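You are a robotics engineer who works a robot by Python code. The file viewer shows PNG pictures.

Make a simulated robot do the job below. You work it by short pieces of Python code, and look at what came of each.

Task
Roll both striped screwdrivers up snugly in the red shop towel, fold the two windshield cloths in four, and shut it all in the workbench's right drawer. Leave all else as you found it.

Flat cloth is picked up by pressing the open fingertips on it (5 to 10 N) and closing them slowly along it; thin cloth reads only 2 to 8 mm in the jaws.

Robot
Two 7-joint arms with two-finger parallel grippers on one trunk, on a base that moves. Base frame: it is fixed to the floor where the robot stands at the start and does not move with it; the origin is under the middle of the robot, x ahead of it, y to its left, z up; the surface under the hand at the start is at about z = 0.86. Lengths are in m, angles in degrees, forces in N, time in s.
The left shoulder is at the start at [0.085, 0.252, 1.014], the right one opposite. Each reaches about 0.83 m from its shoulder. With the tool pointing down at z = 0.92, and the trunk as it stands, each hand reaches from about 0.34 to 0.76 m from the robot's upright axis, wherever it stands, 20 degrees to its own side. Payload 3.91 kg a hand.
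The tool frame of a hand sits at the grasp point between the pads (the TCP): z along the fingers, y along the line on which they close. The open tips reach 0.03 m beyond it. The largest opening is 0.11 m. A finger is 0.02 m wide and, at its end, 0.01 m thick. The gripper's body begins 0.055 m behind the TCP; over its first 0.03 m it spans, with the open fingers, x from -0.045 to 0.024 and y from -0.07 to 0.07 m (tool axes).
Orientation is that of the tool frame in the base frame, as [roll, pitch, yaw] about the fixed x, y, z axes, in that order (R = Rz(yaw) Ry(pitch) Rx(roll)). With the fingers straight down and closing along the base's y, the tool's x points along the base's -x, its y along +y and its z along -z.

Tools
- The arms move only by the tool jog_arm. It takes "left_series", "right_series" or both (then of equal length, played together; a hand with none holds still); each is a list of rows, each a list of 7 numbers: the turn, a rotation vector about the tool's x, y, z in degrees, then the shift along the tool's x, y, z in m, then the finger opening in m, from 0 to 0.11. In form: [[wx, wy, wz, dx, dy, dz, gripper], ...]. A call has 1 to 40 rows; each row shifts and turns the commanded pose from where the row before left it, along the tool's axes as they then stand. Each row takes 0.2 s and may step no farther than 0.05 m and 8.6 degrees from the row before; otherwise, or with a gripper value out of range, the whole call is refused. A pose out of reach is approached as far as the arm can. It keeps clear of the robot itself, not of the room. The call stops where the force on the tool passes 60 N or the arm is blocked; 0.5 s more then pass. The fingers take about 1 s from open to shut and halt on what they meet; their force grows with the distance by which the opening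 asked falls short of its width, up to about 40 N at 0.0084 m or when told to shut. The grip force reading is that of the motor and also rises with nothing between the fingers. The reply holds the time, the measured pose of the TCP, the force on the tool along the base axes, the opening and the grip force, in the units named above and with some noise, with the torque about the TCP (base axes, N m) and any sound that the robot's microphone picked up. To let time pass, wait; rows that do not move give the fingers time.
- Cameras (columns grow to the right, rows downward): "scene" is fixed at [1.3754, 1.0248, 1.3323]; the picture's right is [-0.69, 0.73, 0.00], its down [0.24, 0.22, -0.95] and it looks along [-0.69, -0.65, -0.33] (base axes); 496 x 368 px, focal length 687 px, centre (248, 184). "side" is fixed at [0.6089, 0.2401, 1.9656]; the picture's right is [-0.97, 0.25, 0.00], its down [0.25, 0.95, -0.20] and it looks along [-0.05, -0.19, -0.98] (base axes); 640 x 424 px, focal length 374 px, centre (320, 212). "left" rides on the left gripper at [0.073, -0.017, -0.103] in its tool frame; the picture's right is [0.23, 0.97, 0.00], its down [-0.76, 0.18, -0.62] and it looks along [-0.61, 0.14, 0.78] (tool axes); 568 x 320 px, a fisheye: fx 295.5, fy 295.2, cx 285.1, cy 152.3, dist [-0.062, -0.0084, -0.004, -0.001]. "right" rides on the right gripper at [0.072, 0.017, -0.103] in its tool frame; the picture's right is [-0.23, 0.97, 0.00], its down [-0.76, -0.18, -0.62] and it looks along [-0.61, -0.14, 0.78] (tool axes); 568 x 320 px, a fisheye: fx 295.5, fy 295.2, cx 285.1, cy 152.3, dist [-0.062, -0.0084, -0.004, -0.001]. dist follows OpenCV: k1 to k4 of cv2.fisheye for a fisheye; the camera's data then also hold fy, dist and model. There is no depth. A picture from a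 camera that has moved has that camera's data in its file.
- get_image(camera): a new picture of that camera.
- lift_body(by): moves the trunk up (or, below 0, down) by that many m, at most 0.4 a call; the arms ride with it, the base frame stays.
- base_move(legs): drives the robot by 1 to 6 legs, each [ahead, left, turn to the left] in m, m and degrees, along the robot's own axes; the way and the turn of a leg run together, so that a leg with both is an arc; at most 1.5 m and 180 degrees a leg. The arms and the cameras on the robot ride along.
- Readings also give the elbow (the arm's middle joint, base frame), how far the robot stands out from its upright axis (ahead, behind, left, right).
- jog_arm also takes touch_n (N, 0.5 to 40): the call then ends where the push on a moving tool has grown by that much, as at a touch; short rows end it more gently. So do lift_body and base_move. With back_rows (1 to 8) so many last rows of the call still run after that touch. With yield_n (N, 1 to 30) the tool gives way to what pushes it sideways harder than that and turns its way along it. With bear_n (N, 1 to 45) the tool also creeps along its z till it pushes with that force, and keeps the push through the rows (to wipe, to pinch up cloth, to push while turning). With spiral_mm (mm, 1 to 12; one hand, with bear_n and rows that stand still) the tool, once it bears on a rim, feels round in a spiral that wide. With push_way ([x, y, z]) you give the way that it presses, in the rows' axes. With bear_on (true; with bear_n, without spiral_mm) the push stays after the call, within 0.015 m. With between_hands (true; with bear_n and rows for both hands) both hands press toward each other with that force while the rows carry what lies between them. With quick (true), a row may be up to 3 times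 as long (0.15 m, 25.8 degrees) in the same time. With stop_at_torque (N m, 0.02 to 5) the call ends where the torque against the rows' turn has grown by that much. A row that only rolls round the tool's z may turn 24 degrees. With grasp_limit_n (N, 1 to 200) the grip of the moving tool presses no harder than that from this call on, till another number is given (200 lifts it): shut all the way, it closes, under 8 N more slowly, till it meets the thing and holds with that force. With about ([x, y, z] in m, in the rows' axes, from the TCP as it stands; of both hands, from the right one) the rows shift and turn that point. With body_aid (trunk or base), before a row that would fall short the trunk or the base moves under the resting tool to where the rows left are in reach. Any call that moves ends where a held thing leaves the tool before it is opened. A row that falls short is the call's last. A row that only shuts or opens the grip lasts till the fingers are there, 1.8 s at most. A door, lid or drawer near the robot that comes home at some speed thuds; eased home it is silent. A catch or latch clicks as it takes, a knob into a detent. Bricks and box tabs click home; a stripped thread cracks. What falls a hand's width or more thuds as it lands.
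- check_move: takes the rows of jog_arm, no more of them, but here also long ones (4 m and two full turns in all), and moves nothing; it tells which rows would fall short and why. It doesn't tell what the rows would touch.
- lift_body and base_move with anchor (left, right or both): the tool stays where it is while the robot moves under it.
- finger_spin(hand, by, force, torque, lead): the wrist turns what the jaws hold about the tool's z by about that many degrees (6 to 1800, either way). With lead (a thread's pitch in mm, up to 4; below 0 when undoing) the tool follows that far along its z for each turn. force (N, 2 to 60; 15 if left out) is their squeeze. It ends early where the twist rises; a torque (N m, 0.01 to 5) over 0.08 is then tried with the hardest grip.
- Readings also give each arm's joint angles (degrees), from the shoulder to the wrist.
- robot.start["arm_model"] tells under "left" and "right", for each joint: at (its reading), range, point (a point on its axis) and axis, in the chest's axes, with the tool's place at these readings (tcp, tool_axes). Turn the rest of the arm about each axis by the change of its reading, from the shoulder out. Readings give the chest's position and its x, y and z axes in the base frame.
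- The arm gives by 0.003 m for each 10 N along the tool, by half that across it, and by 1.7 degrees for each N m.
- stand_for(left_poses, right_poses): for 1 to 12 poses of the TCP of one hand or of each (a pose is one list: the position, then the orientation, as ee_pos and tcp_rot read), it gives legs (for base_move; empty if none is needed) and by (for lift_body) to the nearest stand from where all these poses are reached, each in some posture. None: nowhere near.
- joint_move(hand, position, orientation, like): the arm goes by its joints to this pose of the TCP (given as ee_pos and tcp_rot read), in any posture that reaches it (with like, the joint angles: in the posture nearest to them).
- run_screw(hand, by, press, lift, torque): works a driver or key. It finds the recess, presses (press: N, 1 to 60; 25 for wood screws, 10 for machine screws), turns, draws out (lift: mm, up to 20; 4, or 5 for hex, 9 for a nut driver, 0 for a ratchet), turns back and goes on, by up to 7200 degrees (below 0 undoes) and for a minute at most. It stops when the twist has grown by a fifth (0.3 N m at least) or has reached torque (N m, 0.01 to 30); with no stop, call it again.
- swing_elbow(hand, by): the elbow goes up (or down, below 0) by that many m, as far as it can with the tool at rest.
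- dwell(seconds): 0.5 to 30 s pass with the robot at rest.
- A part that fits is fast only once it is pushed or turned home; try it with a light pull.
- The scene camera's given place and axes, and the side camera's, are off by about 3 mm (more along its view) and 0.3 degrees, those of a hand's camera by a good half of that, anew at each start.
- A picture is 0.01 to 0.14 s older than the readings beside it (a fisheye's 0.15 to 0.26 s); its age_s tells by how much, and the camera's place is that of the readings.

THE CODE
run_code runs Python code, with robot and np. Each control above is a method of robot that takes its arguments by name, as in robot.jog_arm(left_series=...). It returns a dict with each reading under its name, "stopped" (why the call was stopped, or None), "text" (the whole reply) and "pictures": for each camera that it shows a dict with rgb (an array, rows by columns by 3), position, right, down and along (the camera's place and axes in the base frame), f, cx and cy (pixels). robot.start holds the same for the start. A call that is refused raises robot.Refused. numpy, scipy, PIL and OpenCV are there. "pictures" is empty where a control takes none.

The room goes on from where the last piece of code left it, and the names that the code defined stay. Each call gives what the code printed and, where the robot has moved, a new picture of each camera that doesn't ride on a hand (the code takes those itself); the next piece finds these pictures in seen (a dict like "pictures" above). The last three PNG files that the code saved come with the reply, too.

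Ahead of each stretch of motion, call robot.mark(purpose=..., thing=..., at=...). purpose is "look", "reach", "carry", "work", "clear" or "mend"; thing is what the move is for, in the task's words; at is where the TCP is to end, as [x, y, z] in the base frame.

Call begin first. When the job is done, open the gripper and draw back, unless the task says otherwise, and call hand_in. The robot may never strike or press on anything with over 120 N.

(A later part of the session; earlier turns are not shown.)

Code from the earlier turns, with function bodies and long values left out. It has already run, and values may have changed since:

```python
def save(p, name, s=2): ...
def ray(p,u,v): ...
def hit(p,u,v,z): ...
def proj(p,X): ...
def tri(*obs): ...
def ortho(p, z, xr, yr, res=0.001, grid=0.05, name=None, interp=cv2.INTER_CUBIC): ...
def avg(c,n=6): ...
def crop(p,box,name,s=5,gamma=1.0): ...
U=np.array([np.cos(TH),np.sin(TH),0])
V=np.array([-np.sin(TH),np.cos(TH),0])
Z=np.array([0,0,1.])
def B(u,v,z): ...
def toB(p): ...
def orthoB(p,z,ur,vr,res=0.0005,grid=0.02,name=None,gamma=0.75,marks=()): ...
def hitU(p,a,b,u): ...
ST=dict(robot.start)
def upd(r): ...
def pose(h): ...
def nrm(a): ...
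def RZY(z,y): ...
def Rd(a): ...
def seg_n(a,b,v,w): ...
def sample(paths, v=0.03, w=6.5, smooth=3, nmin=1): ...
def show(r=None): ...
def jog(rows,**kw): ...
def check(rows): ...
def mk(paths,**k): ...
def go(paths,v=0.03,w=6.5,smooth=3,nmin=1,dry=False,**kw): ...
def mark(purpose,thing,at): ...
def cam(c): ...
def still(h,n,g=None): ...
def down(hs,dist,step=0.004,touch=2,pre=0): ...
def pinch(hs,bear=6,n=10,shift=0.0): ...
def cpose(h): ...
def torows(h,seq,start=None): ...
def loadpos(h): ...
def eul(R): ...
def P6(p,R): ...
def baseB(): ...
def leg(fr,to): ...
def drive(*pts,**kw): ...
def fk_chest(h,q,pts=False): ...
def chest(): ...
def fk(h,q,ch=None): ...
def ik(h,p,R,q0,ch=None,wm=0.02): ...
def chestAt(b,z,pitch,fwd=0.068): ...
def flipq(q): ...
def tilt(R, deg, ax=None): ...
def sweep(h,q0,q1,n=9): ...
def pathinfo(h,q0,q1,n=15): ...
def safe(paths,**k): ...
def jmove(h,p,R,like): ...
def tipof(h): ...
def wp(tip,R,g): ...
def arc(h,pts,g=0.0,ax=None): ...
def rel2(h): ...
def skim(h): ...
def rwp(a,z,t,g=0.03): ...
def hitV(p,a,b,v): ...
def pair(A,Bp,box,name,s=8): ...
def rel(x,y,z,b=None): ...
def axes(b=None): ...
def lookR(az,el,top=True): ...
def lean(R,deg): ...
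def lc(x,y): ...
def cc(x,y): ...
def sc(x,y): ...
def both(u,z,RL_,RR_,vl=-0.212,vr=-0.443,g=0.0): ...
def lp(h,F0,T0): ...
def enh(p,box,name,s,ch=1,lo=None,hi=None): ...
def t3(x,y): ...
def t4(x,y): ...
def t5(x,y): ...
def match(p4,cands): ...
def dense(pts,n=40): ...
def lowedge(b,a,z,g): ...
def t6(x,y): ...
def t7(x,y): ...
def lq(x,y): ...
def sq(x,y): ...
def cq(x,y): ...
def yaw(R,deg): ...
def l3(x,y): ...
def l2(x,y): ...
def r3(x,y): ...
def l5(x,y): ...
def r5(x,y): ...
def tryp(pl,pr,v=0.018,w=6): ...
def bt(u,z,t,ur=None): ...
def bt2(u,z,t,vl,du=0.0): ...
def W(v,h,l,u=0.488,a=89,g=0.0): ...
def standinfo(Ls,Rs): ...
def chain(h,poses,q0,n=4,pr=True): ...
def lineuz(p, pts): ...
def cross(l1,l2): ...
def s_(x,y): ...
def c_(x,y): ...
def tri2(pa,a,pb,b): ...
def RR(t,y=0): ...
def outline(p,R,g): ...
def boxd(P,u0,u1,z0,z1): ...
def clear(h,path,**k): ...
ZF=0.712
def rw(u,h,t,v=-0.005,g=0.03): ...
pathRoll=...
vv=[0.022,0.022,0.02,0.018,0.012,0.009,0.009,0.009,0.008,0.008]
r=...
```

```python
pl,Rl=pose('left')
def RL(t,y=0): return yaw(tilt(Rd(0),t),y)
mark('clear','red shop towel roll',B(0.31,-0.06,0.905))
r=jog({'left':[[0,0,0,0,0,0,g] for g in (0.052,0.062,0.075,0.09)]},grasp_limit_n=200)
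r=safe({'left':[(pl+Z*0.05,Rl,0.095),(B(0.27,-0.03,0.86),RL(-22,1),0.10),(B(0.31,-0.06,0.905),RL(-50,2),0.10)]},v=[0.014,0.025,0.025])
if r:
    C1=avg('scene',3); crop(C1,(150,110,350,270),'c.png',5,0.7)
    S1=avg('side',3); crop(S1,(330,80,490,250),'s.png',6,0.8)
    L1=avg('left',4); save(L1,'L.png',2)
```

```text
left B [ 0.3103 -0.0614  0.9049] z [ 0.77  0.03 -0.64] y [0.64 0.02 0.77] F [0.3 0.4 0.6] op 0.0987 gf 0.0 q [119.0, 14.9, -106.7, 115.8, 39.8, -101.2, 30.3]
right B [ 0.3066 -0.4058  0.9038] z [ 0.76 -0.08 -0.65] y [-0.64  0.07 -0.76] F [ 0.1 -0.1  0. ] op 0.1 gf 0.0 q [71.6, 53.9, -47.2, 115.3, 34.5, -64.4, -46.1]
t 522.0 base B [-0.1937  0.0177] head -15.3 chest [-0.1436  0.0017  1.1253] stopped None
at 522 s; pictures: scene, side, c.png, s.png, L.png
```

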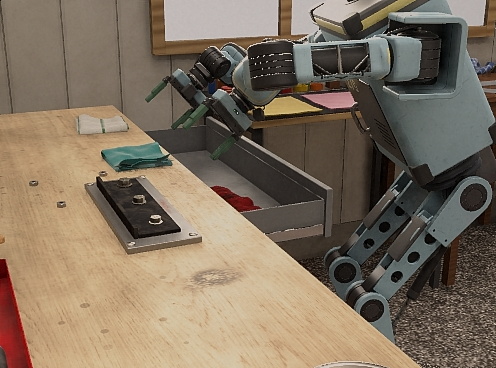

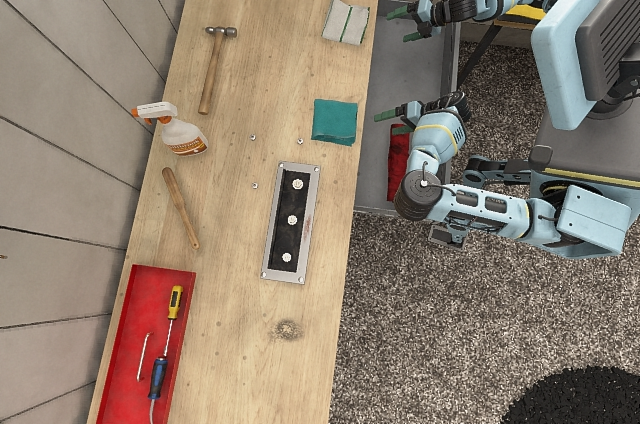

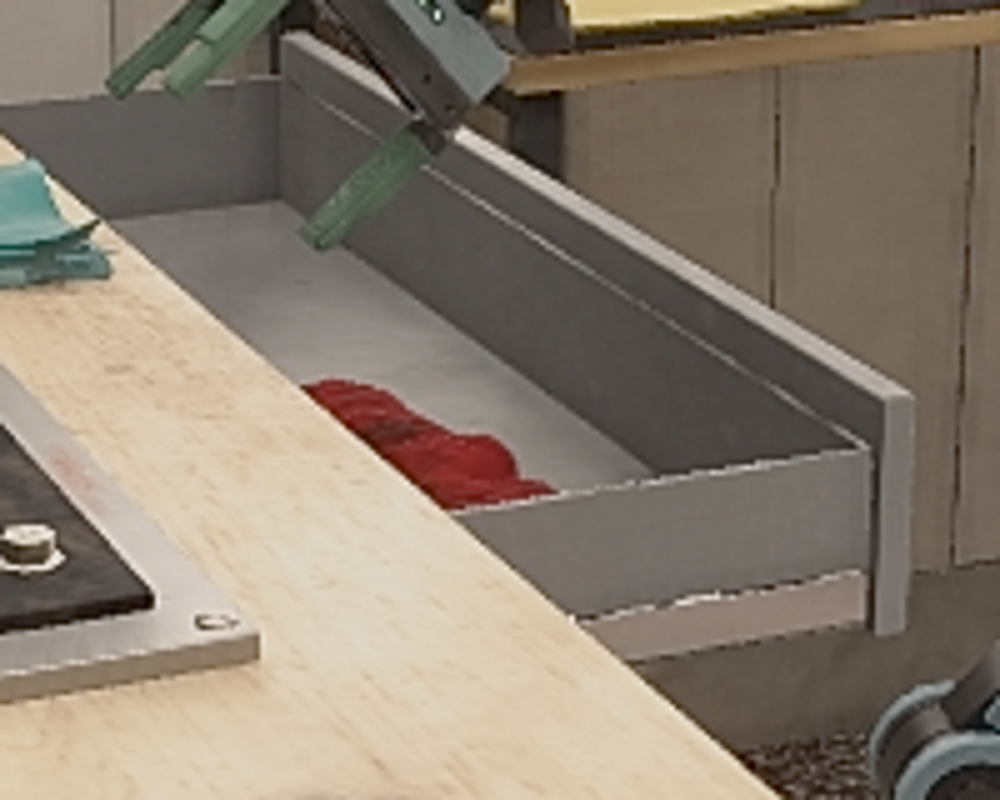

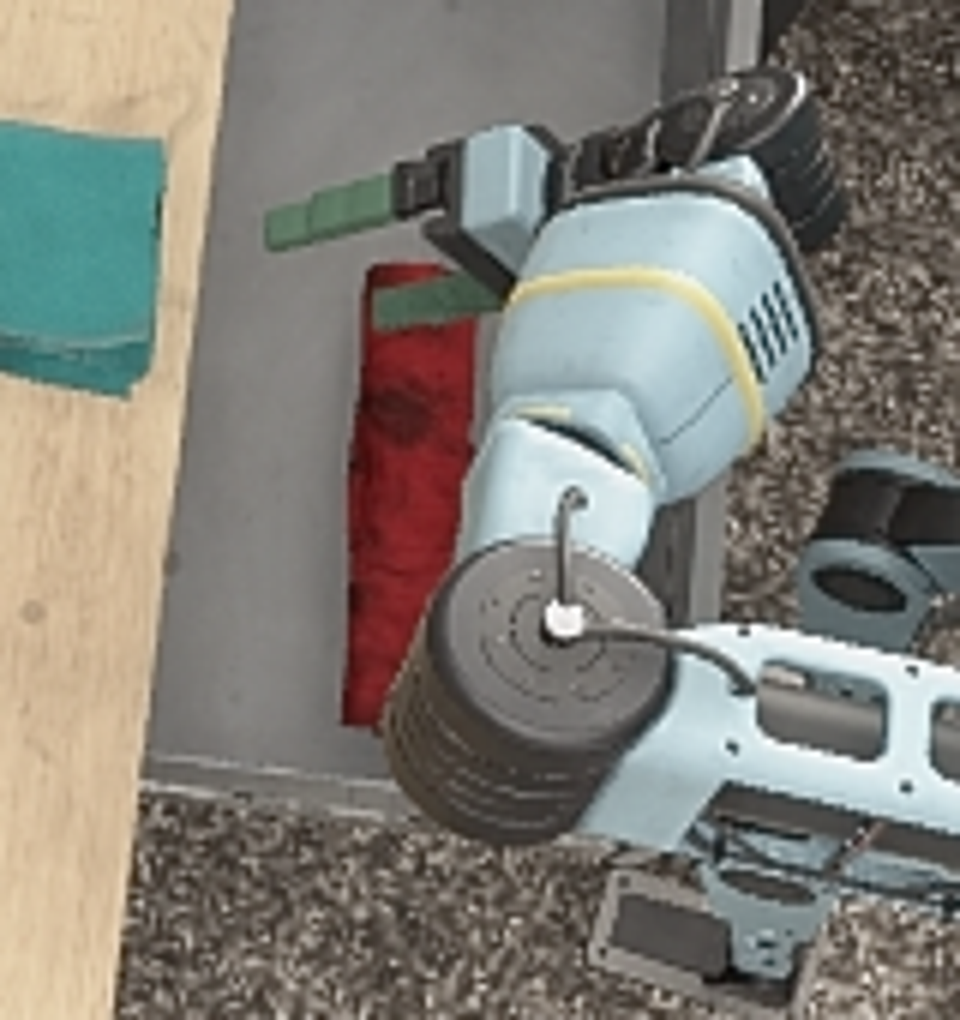

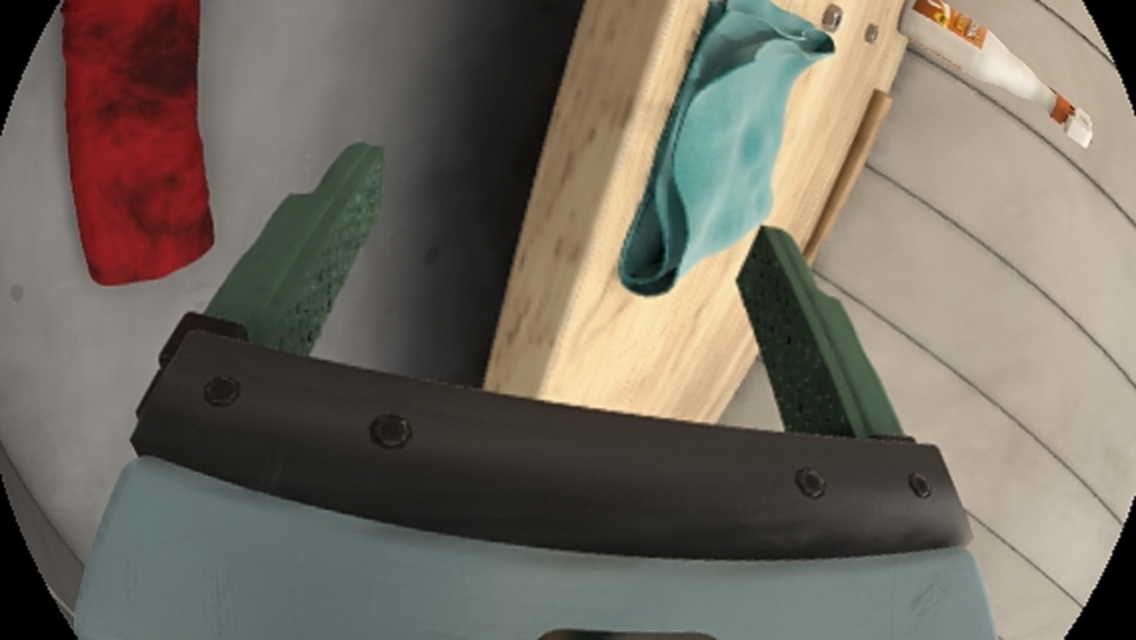

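```python
R1=avg('right',6); L1=avg('left',6)
enh(R1,(130,0,310,160),'r.png',6,lo=0,hi=255); enh(L1,(270,0,450,170),'l.png',6,lo=0,hi=255)
print('L edge',[toB(hit(L1,x,y,0.8605)).round(3) for x,y in ((332,10),(303,85),(272,185))])
print('L lower edge',[hitU(L1,x,y,0.40).round(3) for x,y in ((290,5),(268,85),(243,185))])
print('R edge',[toB(hit(R1,x,y,0.8605)).round(3) for x,y in ((233,10),(262,95),(294,180))])
print('R lower edge',[hitU(R1,x,y,0.402).round(3) for x,y in ((275,5),(302,95),(325,175))])
```

```text
L edge [array([ 0.397, -0.014,  0.86 ]), array([ 0.39 , -0.073,  0.86 ]), array([ 0.389, -0.173,  0.86 ])]
L lower edge [array([ 0.4  , -0.021,  0.823]), array([ 0.4  , -0.093,  0.822]), array([ 0.4  , -0.212,  0.82 ])]
R edge [array([ 0.391, -0.46 ,  0.86 ]), array([ 0.394, -0.392,  0.86 ]), array([ 0.393, -0.308,  0.86 ])]
R lower edge [array([ 0.402, -0.452,  0.818]), array([ 0.402, -0.37 ,  0.82 ]), array([ 0.402, -0.279,  0.82 ])]
at 522 s; pictures: r.png, l.png
```

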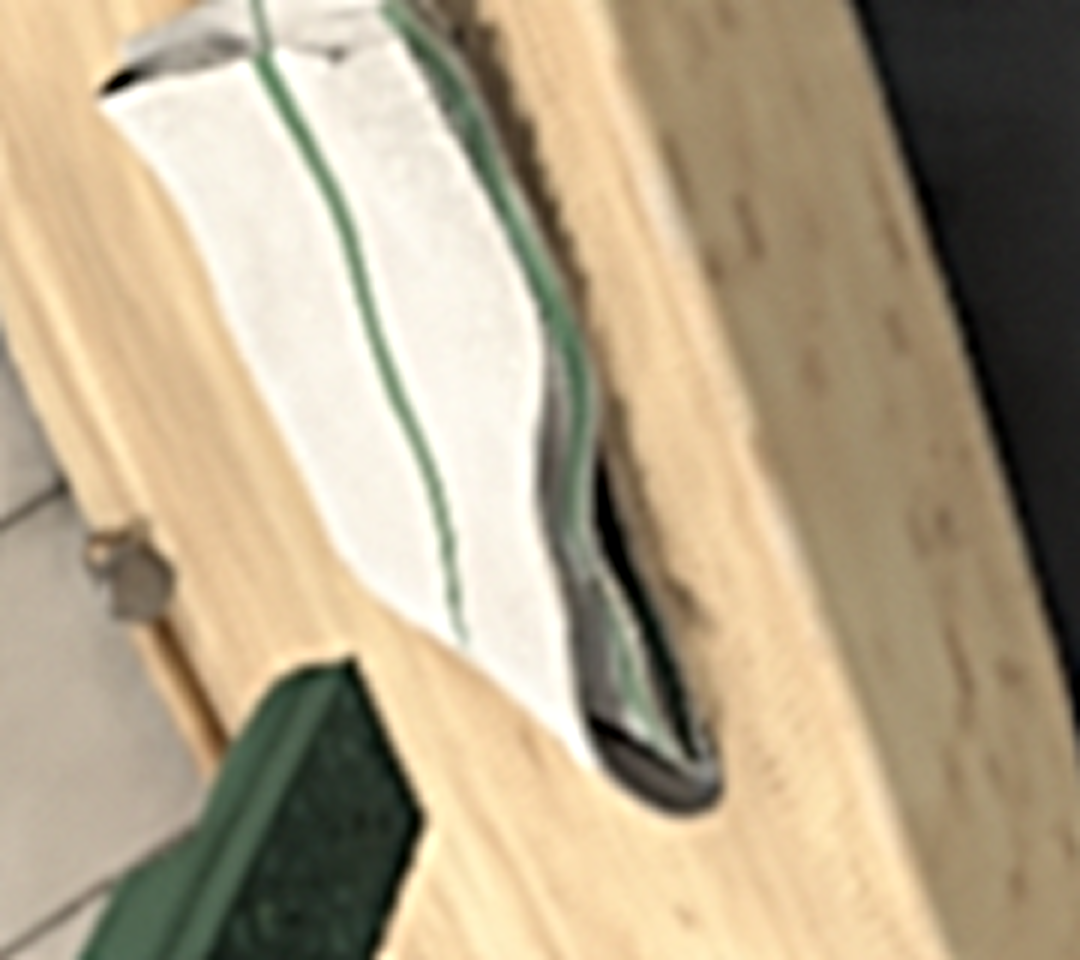

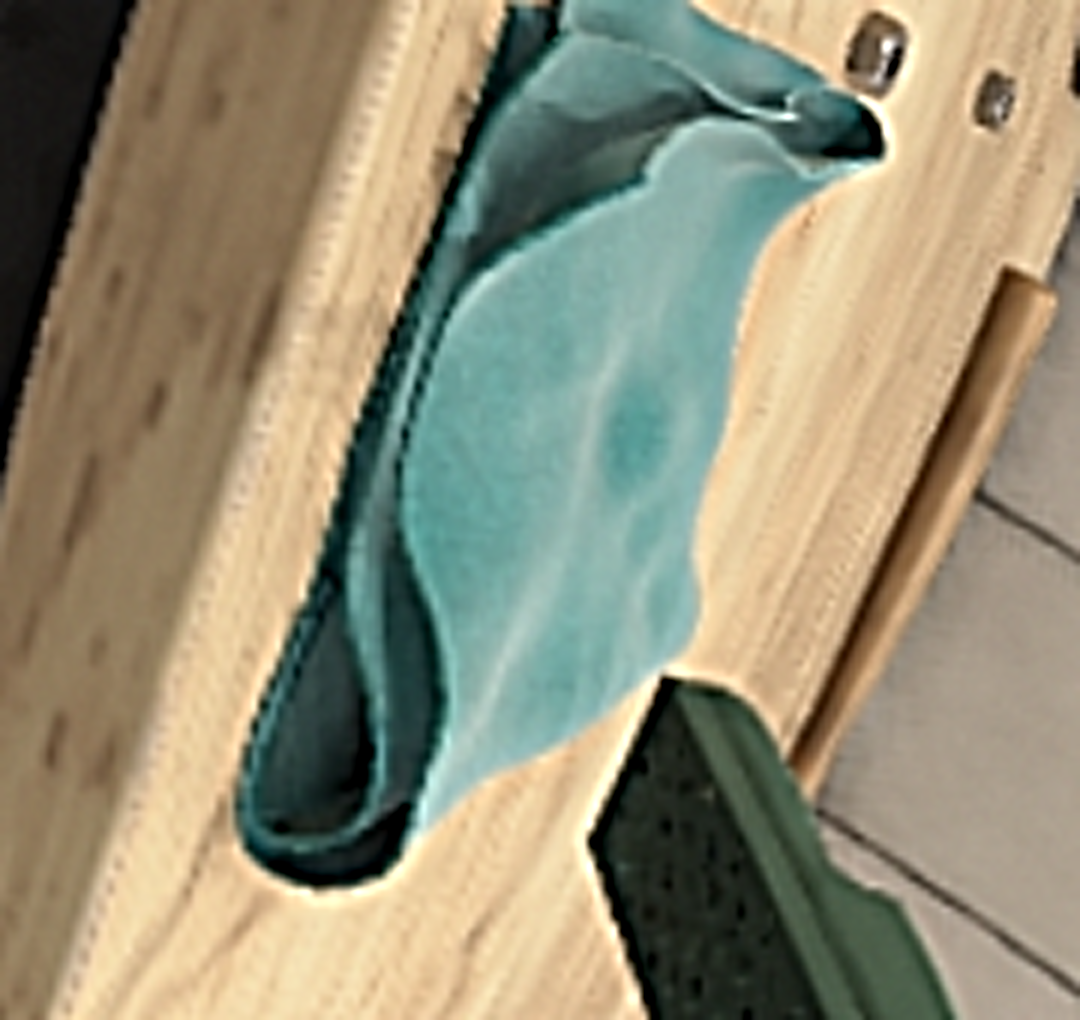

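```python
def r_(x,y): return (130+x/6-0.42,y/6-0.42)
def l_(x,y): return (270+x/6-0.42,y/6-0.42)
for zt in (0.8605,0.8625):
    print(zt,'R top edge',[toB(hit(R1,*r_(*a),zt)).round(3) for a in ((620,60),(690,250),(850,690),(945,950))])
    print('   white foot',[toB(hit(R1,*r_(*a),zt)).round(3) for a in ((490,30),(548,180),(622,400),(692,610),(715,760))])
print('green edge',[toB(hit(R1,*r_(*a),0.872)).round(3) for a in ((460,60),(525,215),(590,380))])
print('top layer edge',[toB(hit(R1,*r_(*a),0.875)).round(3) for a in ((420,70),(480,200),(542,330))])
print('L top edge',[toB(hit(L1,*l_(*a),0.8605)).round(3) for a in ((370,20),(330,140),(170,630),(20,1010))])
print('teal foot',[toB(hit(L1,*l_(*a),0.862)).round(3) for a in ((500,30),(420,270),(340,490),(260,700))])
print('teal top',[toB(hit(L1,*l_(*a),0.873)).round(3) for a in ((440,330),(402,470),(415,570))])
```

```text
0.8605 R top edge [array([ 0.391, -0.46 ,  0.86 ]), array([ 0.391, -0.435,  0.86 ]), array([ 0.391, -0.375,  0.86 ]), array([ 0.391, -0.333,  0.86 ])]
   white foot [array([ 0.421, -0.47 ,  0.86 ]), array([ 0.421, -0.447,  0.86 ]), array([ 0.424, -0.415,  0.86 ]), array([ 0.427, -0.381,  0.86 ]), array([ 0.44 , -0.353,  0.86 ])]
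0.8625 R top edge [array([ 0.388, -0.46 ,  0.862]), array([ 0.387, -0.436,  0.862]), array([ 0.387, -0.377,  0.862]), array([ 0.387, -0.336,  0.862])]
   white foot [array([ 0.417, -0.469,  0.862]), array([ 0.416, -0.448,  0.862]), array([ 0.419, -0.416,  0.862]), array([ 0.423, -0.383,  0.862]), array([ 0.436, -0.355,  0.862])]
green edge [array([ 0.407, -0.467,  0.872]), array([ 0.405, -0.446,  0.872]), array([ 0.405, -0.423,  0.872])]
top layer edge [array([ 0.412, -0.468,  0.875]), array([ 0.409, -0.45 ,  0.875]), array([ 0.406, -0.432,  0.875])]
L top edge [array([ 0.393, -0.009,  0.86 ]), array([ 0.393, -0.024,  0.86 ]), array([ 0.391, -0.09 ,  0.86 ]), array([ 0.382, -0.149,  0.86 ])]
teal foot [array([ 0.423, -0.006,  0.862]), array([ 0.423, -0.041,  0.862]), array([ 0.421, -0.074,  0.862]), array([ 0.419, -0.107,  0.862])]
teal top [array([ 0.41 , -0.044,  0.873]), array([ 0.414, -0.064,  0.873]), array([ 0.43 , -0.082,  0.873])]
at 522 s; pictures: none, as the robot has not moved
```

```python
def upv(R):
    y=R.apply([0,1,0]); return y if y[2]>0 else -y
def UP(u,v,z,R,g): return (B(u,v,z)-0.03*R.apply([0,0,1])-g/2*upv(R),R,g)
def uptip(h):
    p,R=pose(h); return toB(p+0.03*R.apply([0,0,1])+ST[h+'_opening']/2*upv(R))
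Rw=RR(-50,-6)
mark('reach','white windshield cloth',UP(0.462,-0.413,0.866,Rw,0.11)[0])
r=safe({'right':[UP(0.44,-0.411,0.905,Rw,0.11),UP(0.462,-0.413,0.884,Rw,0.11)]},v=[0.022,0.012])
if r:
    r=down(['right'],0.03,step=0.003,touch=2)
    print(uptip('right').round(4))
    R1=avg('right',4); save(R1,'R.png',2)
    S1=avg('side',3); crop(S1,(300,0,420,80),'s.png',8,0.8)
```

```text
left B [ 0.3102 -0.0613  0.9047] z [ 0.77  0.03 -0.64] y [0.64 0.02 0.77] F [0.1 0.5 0.6] op 0.0987 gf 0.1 q [119.0, 14.9, -106.7, 115.8, 39.9, -101.2, 30.3]
right B [ 0.404  -0.4073  0.8614] z [ 0.76 -0.08 -0.64] y [-0.64  0.07 -0.77] F [0.1 0.1 0.2] op 0.1099 gf 0.0 q [77.4, 39.2, -51.0, 90.6, 32.6, -55.8, -54.7]
t 524.3 base B [-0.1937  0.0177] head -15.3 chest [-0.1435  0.0018  1.1253] stopped None
left B [ 0.3101 -0.0612  0.9046] z [ 0.77  0.03 -0.64] y [0.64 0.02 0.77] F [0.1 0.3 0.2] op 0.0987 gf 0.0 q [119.0, 14.9, -106.7, 115.8, 39.9, -101.2, 30.3]
right B [ 0.4038 -0.4071  0.8413] z [ 0.76 -0.08 -0.64] y [-0.64  0.07 -0.77] F [ 0.2 -0.3  1.5] op 0.1099 gf 0.1 q [75.7, 38.5, -51.4, 89.1, 30.8, -53.3, -54.3]
t 526.5 base B [-0.1937  0.0177] head -15.3 chest [-0.1436  0.0017  1.1256] stopped stopped in row 9 (right hand): the force on the tool changed by as much as was asked; the commanded pose now lies on the row's line, as far along as the tool got
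[ 0.4618 -0.4132  0.8642]
at 527 s; pictures: scene, side, R.png, s.png
```

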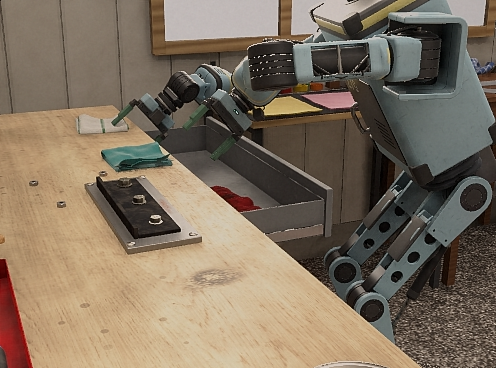

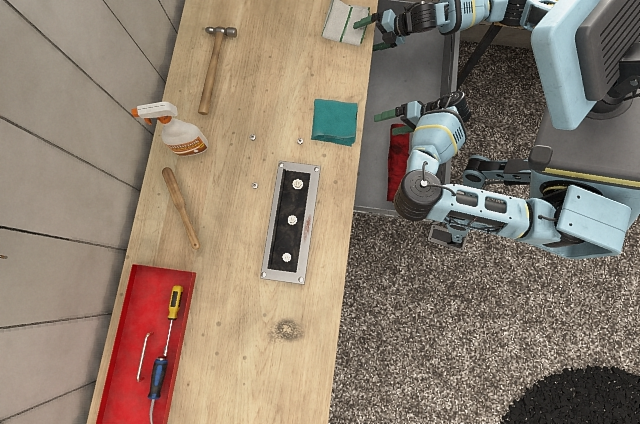

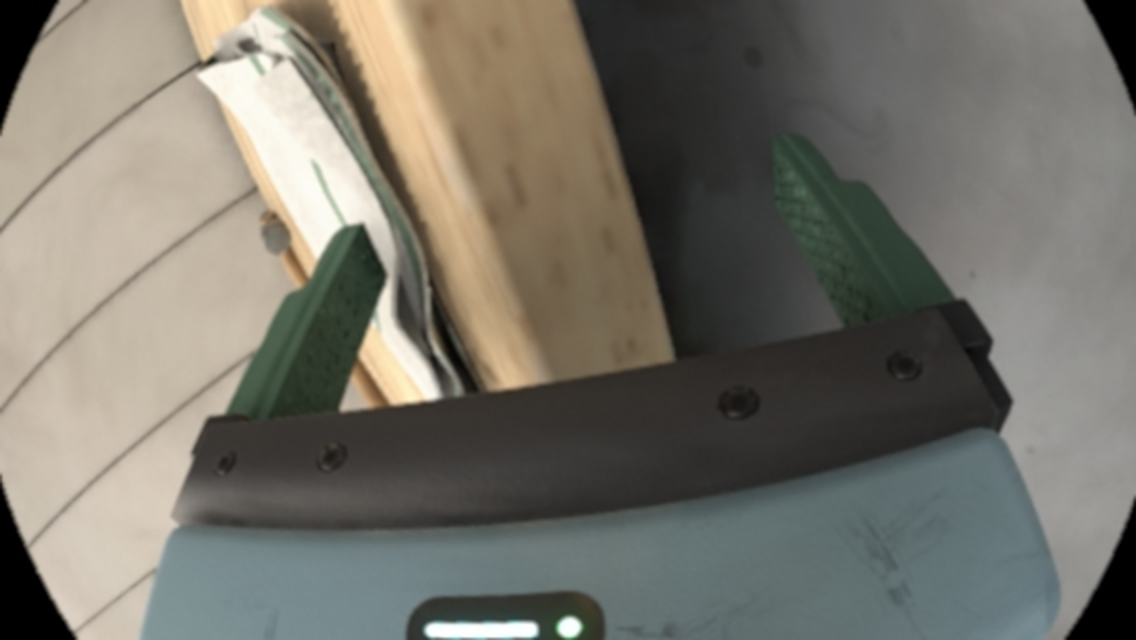

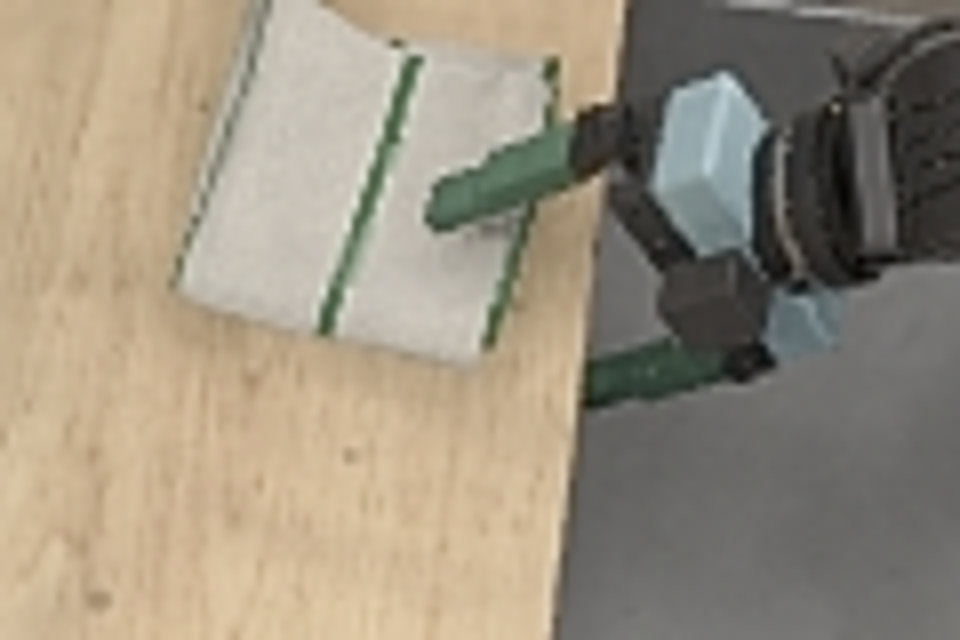

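```python
print('edge',[toB(hit(R1,x,y,0.8585)).round(3) for x,y in ((195,10),(222,82),(272,185))])
p,R=pose('right'); dirw=-(np.cos(np.radians(-4))*U+np.sin(np.radians(-4))*V); d=R.inv().apply(dirw)
steps=[0.003,0.005]+[0.007]*6+[0.006,0.004]
mark('work','white windshield cloth',p+dirw*sum(steps))
rows=[[0,0,0,0,0,0,0.11]]+[[0,0,0,*[float(x) for x in d*s],0.11] for s in steps]
r=jog({'right':rows},bear_n=3,push_way=[float(x) for x in R.inv().apply(-Z)]); show(r)
print(uptip('right').round(4))
R1=avg('right',4); save(R1,'R.png',2)
S1=avg('side',3); crop(S1,(300,0,420,80),'s.png',8,0.8)
C1=avg('scene',3); crop(C1,(60,80,200,170),'c.png',7,0.8)
```

```text
edge [array([ 0.398, -0.47 ,  0.858]), array([ 0.399, -0.443,  0.858]), array([ 0.394, -0.398,  0.858])]
left B [ 0.3101 -0.0611  0.9047] z [ 0.77  0.03 -0.64] y [0.64 0.02 0.77] F [0.2 0.6 0.4] op 0.0987 gf 0.0 q [119.0, 14.9, -106.7, 115.8, 39.9, -101.2, 30.3]
right B [ 0.3437 -0.4026  0.8403] z [ 0.76 -0.08 -0.64] y [-0.64  0.07 -0.77] F [ 1.  -0.   2.6] op 0.1099 gf 0.0 q [68.6, 46.5, -49.5, 103.5, 27.8, -56.1, -48.1]
t 529.1 base B [-0.1937  0.0177] head -15.3 chest [-0.1436  0.0017  1.1256] stopped None
[ 0.4016 -0.4087  0.8633]
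at 529 s; pictures: scene, side, R.png, s.png, c.png
```

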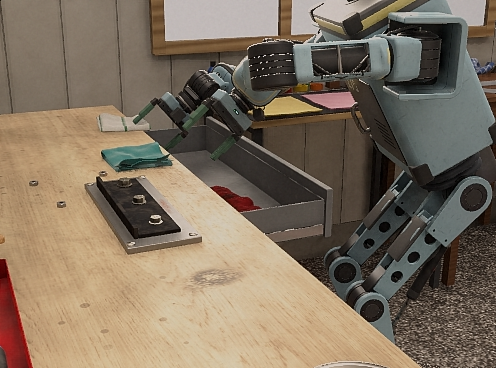

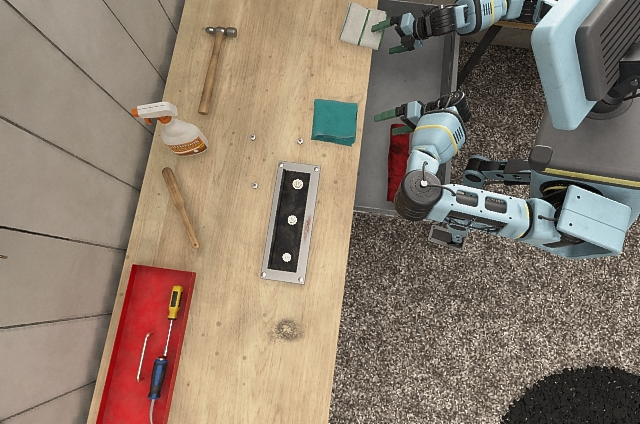

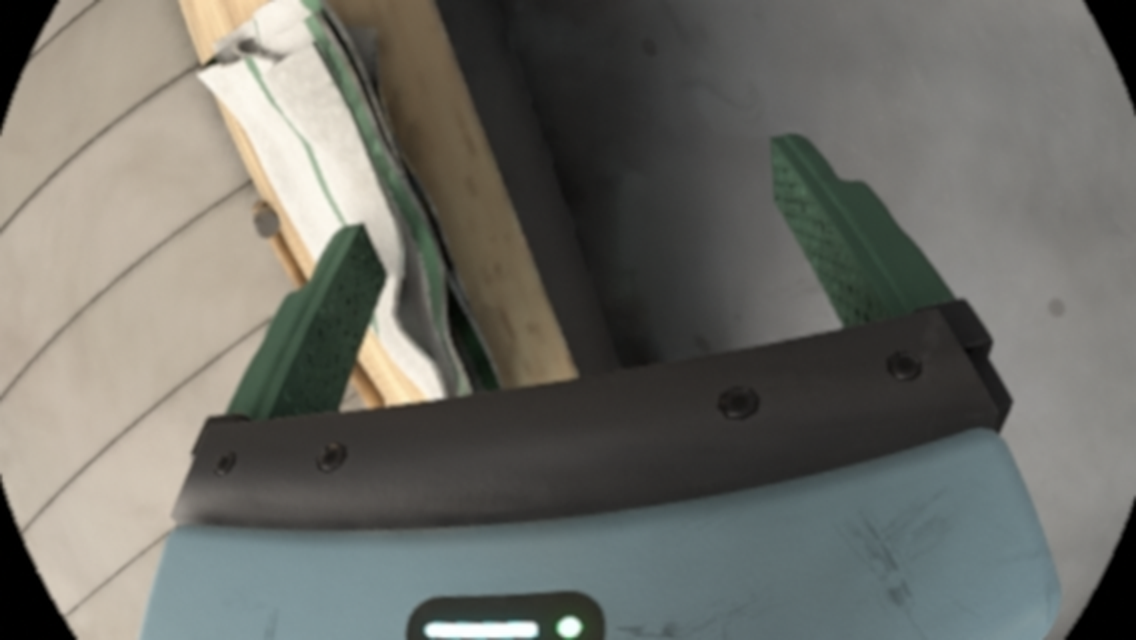

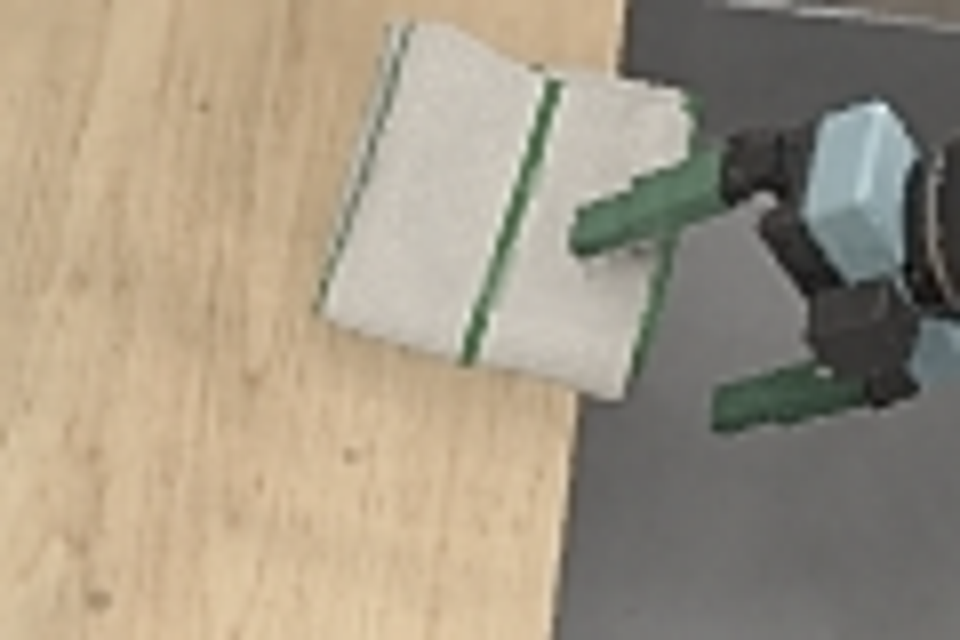

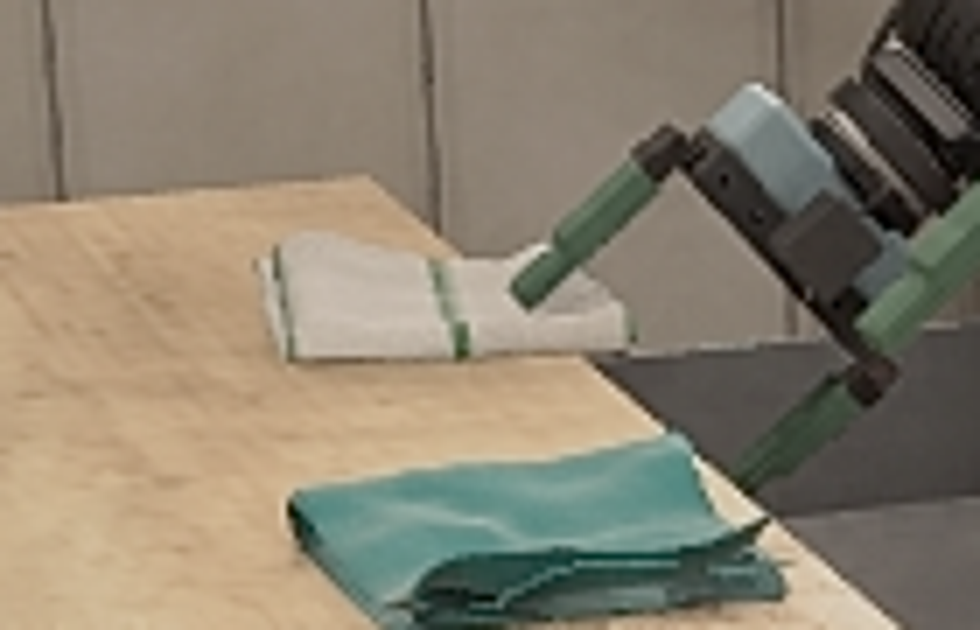

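```python
vw=-0.4087
mark('reach','white windshield cloth',UP(0.395,vw,0.865,RR(-70,-5),0.005)[0])
r=safe({'right':[UP(0.401,vw,0.8645,RR(-58,-6),0.075),UP(0.398,vw,0.866,RR(-68,-5),0.036),UP(0.397,vw,0.870,RR(-70,-5),0.017)]},v=0.007,w=3,smooth=2)
if r:
    print(uptip('right').round(4))
    R1=avg('right',3); save(R1,'R0.png',2)
    r=jog({'right':[[0,0,0,0,0,0,0.0]]}); show(r)
    R1=avg('right',4); save(R1,'R.png',2)
    C1=avg('scene',3); crop(C1,(60,80,200,170),'c.png',7,0.8)
```

```text
left B [ 0.3103 -0.0612  0.9048] z [ 0.77  0.03 -0.64] y [0.64 0.02 0.77] F [0.2 0.4 0.5] op 0.0987 gf 0.0 q [119.0, 14.9, -106.7, 115.8, 39.9, -101.2, 30.3]
right B [ 0.3662 -0.405   0.8719] z [ 0.93 -0.09 -0.35] y [-0.34  0.03 -0.94] F [-0.  -0.2  0.1] op 0.0158 gf 0.0 q [61.1, 44.1, -43.0, 103.4, 7.2, -40.7, -40.2]
t 531.2 base B [-0.1937  0.0177] head -15.3 chest [-0.1434  0.0017  1.1256] stopped None
[ 0.3969 -0.4078  0.869 ]
left B [ 0.3101 -0.0611  0.9048] z [ 0.77  0.03 -0.64] y [0.64 0.02 0.77] F [0.2 0.2 0.5] op 0.0987 gf 0.1 q [119.0, 14.9, -106.7, 115.8, 39.9, -101.2, 30.3]
right B [ 0.3667 -0.4055  0.8741] z [ 0.94 -0.09 -0.34] y [-0.34  0.03 -0.94] F [ 1.1 -0.1  4.2] op 0.0043 gf 40.4 q [61.1, 44.1, -42.8, 103.3, 6.9, -40.4, -40.1]
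t 532.2 base B [-0.1937  0.0177] head -15.3 chest [-0.1436  0.0018  1.1256] stopped None
at 532 s; pictures: scene, side, R0.png, R.png, c.png
```

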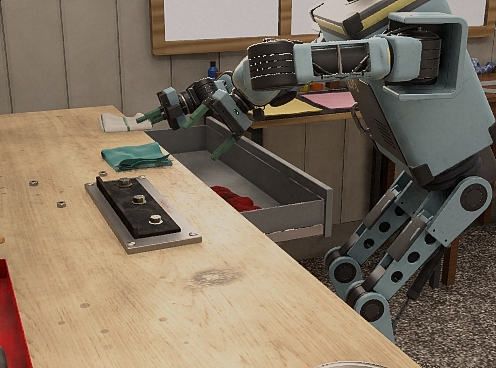

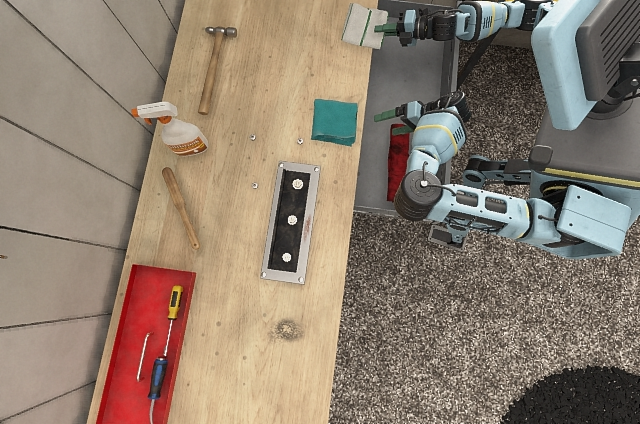

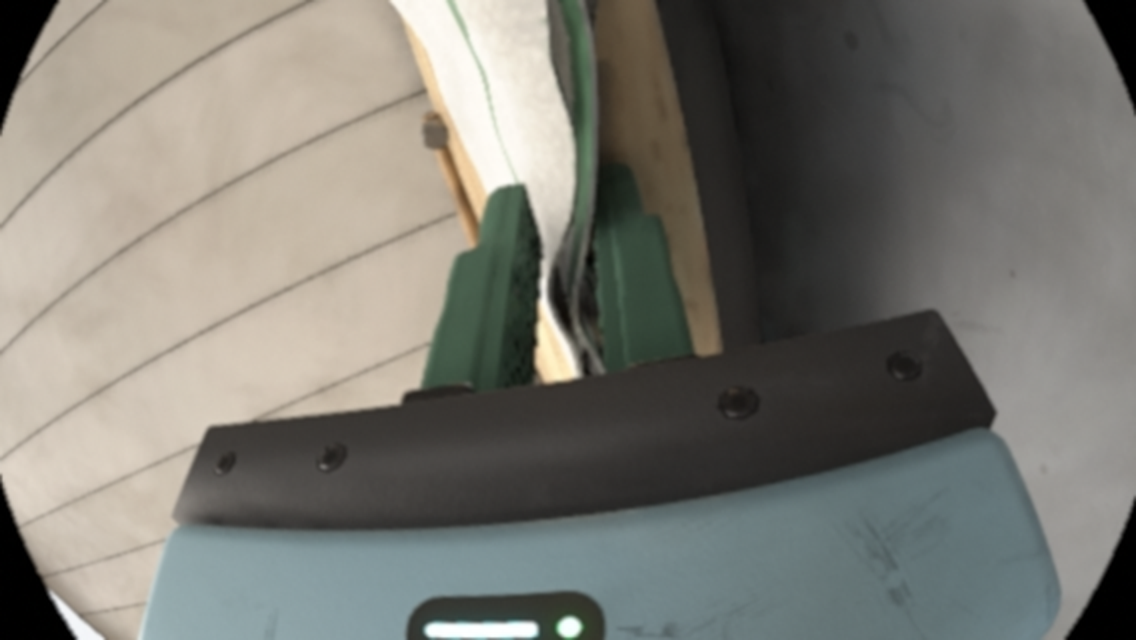

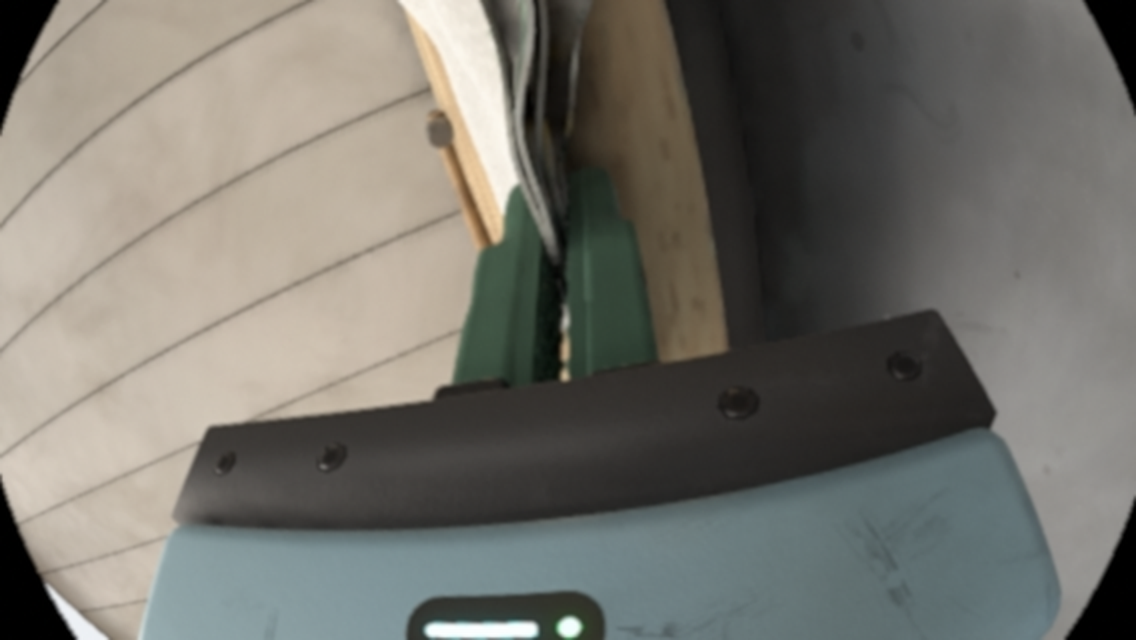

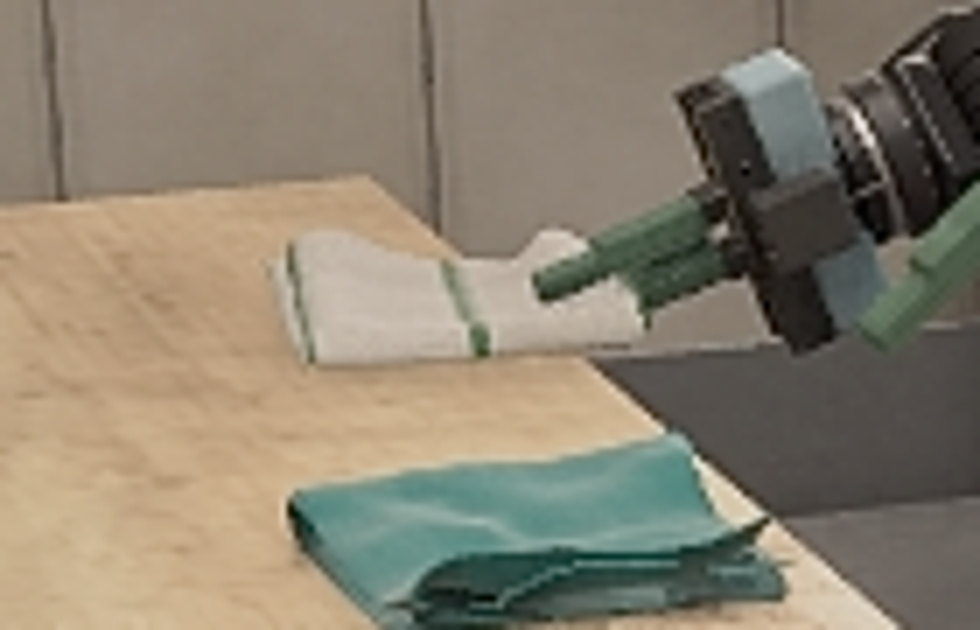

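```python
def TP(u,v,z,R,g=0.0): return wp(B(u,v,z),R,g)
mark('carry','white windshield cloth',TP(0.27,-0.45,0.725,RR(-32,0))[0])
r=safe({'right':[TP(0.390,-0.408,0.876,RR(-70,-5)),TP(0.362,-0.412,0.898,RR(-70,-4))]},v=0.008,w=3)
if r:
    R1=avg('right',3); save(R1,'R.png',2)
    C1=avg('scene',3); crop(C1,(60,80,200,170),'c.png',7,0.8)
    L1=avg('left',2); save(L1,'L.png',2)
```

```text
left B [ 0.3102 -0.0612  0.9047] z [ 0.77  0.03 -0.64] y [0.64 0.02 0.77] F [0.2 0.4 0.6] op 0.0987 gf 0.0 q [119.0, 14.9, -106.7, 115.8, 39.9, -101.2, 30.3]
right B [ 0.3343 -0.4104  0.9073] z [ 0.93 -0.06 -0.35] y [-0.35  0.02 -0.94] F [0.1 0.2 0.1] op 0.004 gf 40.0 q [60.9, 51.6, -41.8, 112.4, 13.1, -43.8, -40.4]
t 534.5 base B [-0.1937  0.0177] head -15.3 chest [-0.1435  0.0016  1.1256] stopped None
at 534 s; pictures: scene, side, R.png, c.png, L.png
```

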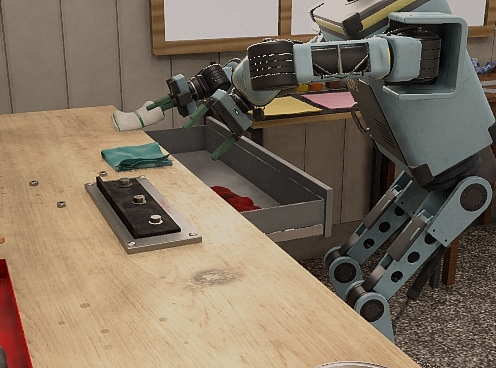

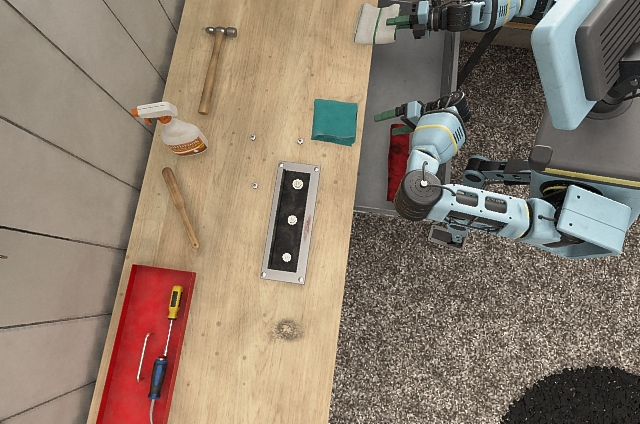

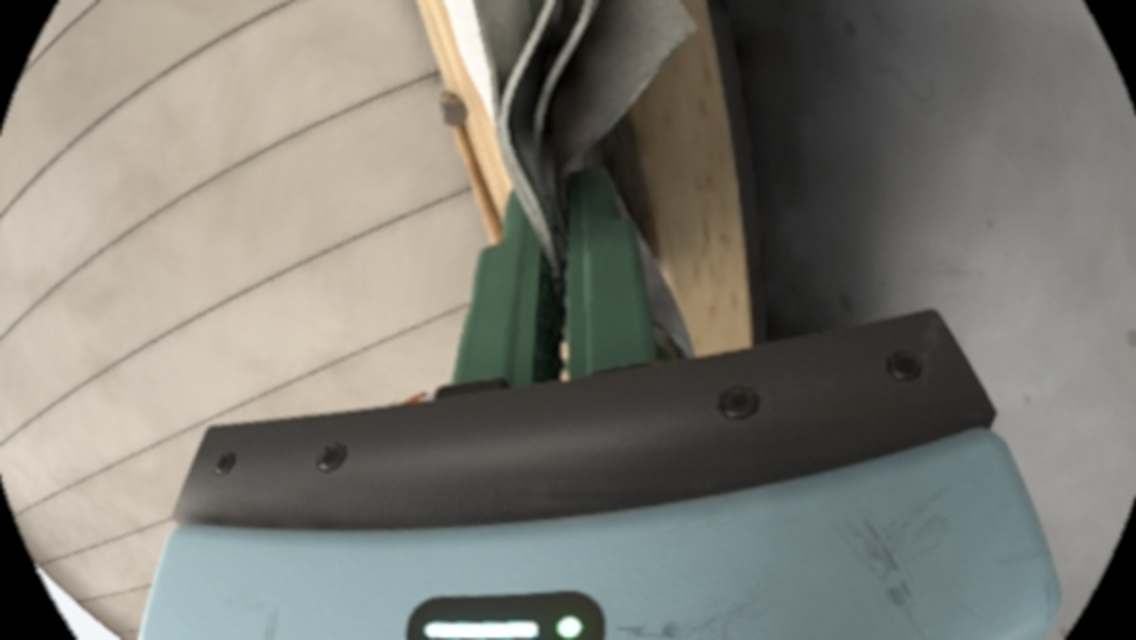

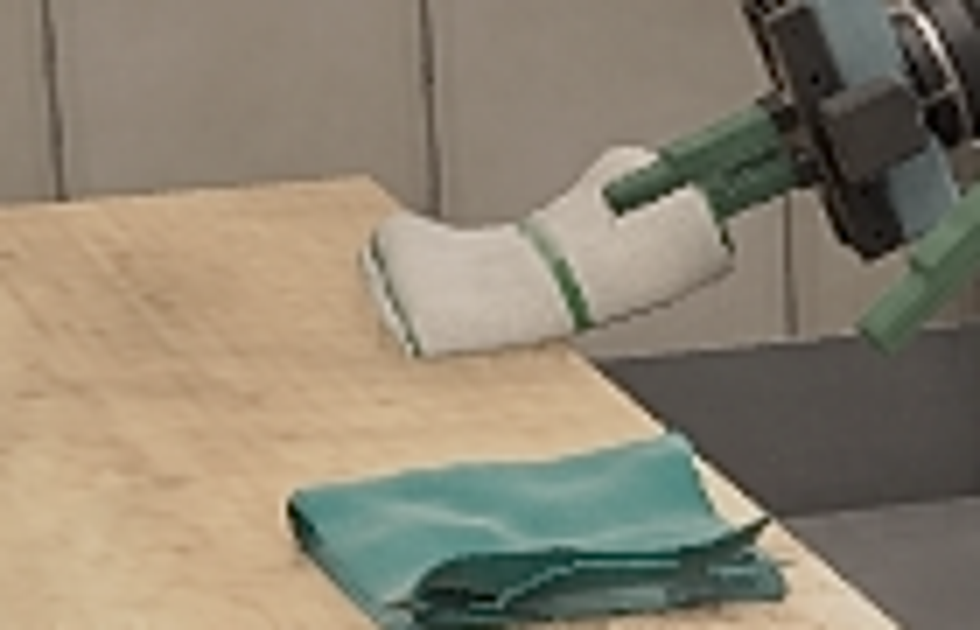

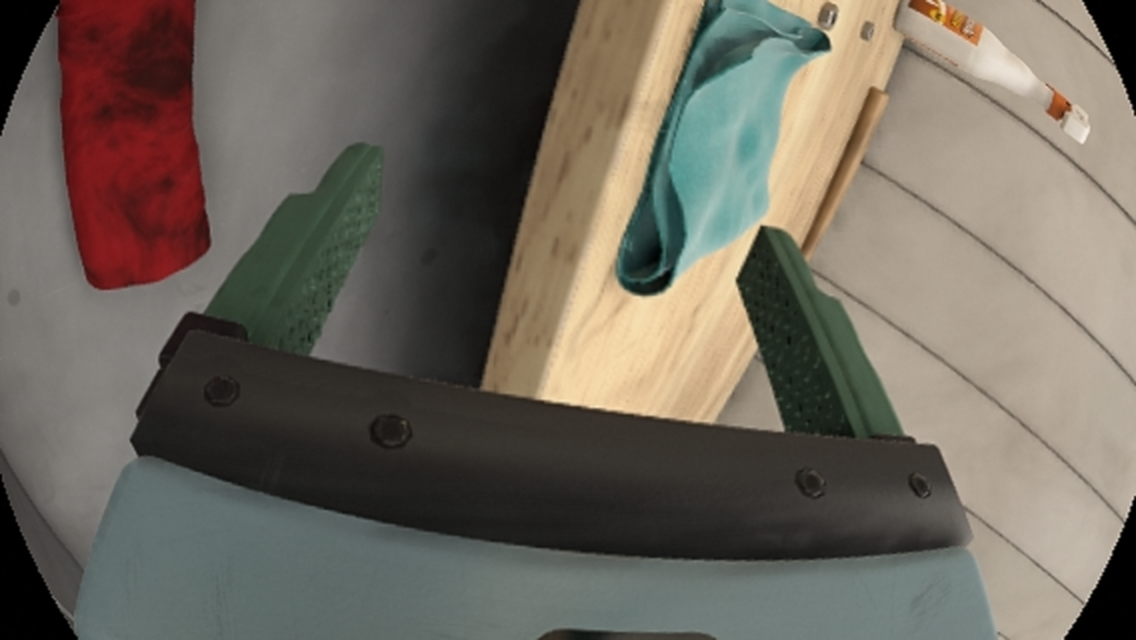

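```python
r=safe({'right':[TP(0.330,-0.425,0.912,RR(-72,-2)),TP(0.305,-0.44,0.908,RR(-72,0)),TP(0.300,-0.447,0.875,RR(-68,0))]},v=0.009,w=3)
if r:
    R1=avg('right',2); save(R1,'R.png',2)
    C1=avg('scene',2); crop(C1,(100,70,260,190),'c.png',6,0.8)
    S1=avg('side',2); crop(S1,(330,0,470,90),'s.png',7,0.8)
```

```text
left B [ 0.3103 -0.0612  0.9047] z [ 0.77  0.03 -0.64] y [0.64 0.02 0.77] F [0.1 0.2 0.5] op 0.0987 gf 0.0 q [119.0, 14.9, -106.7, 115.8, 39.9, -101.2, 30.3]
right B [ 0.2722 -0.4475  0.8856] z [ 0.93 -0.   -0.37] y [-0.37  0.   -0.93] F [-0.2 -0.1  0.1] op 0.004 gf 40.9 q [49.7, 65.4, -37.8, 117.1, 14.4, -31.3, -36.0]
t 537.5 base B [-0.1937  0.0177] head -15.3 chest [-0.1434  0.0016  1.1256] stopped None
at 539 s; pictures: scene, side, R.png, c.png, s.png
```

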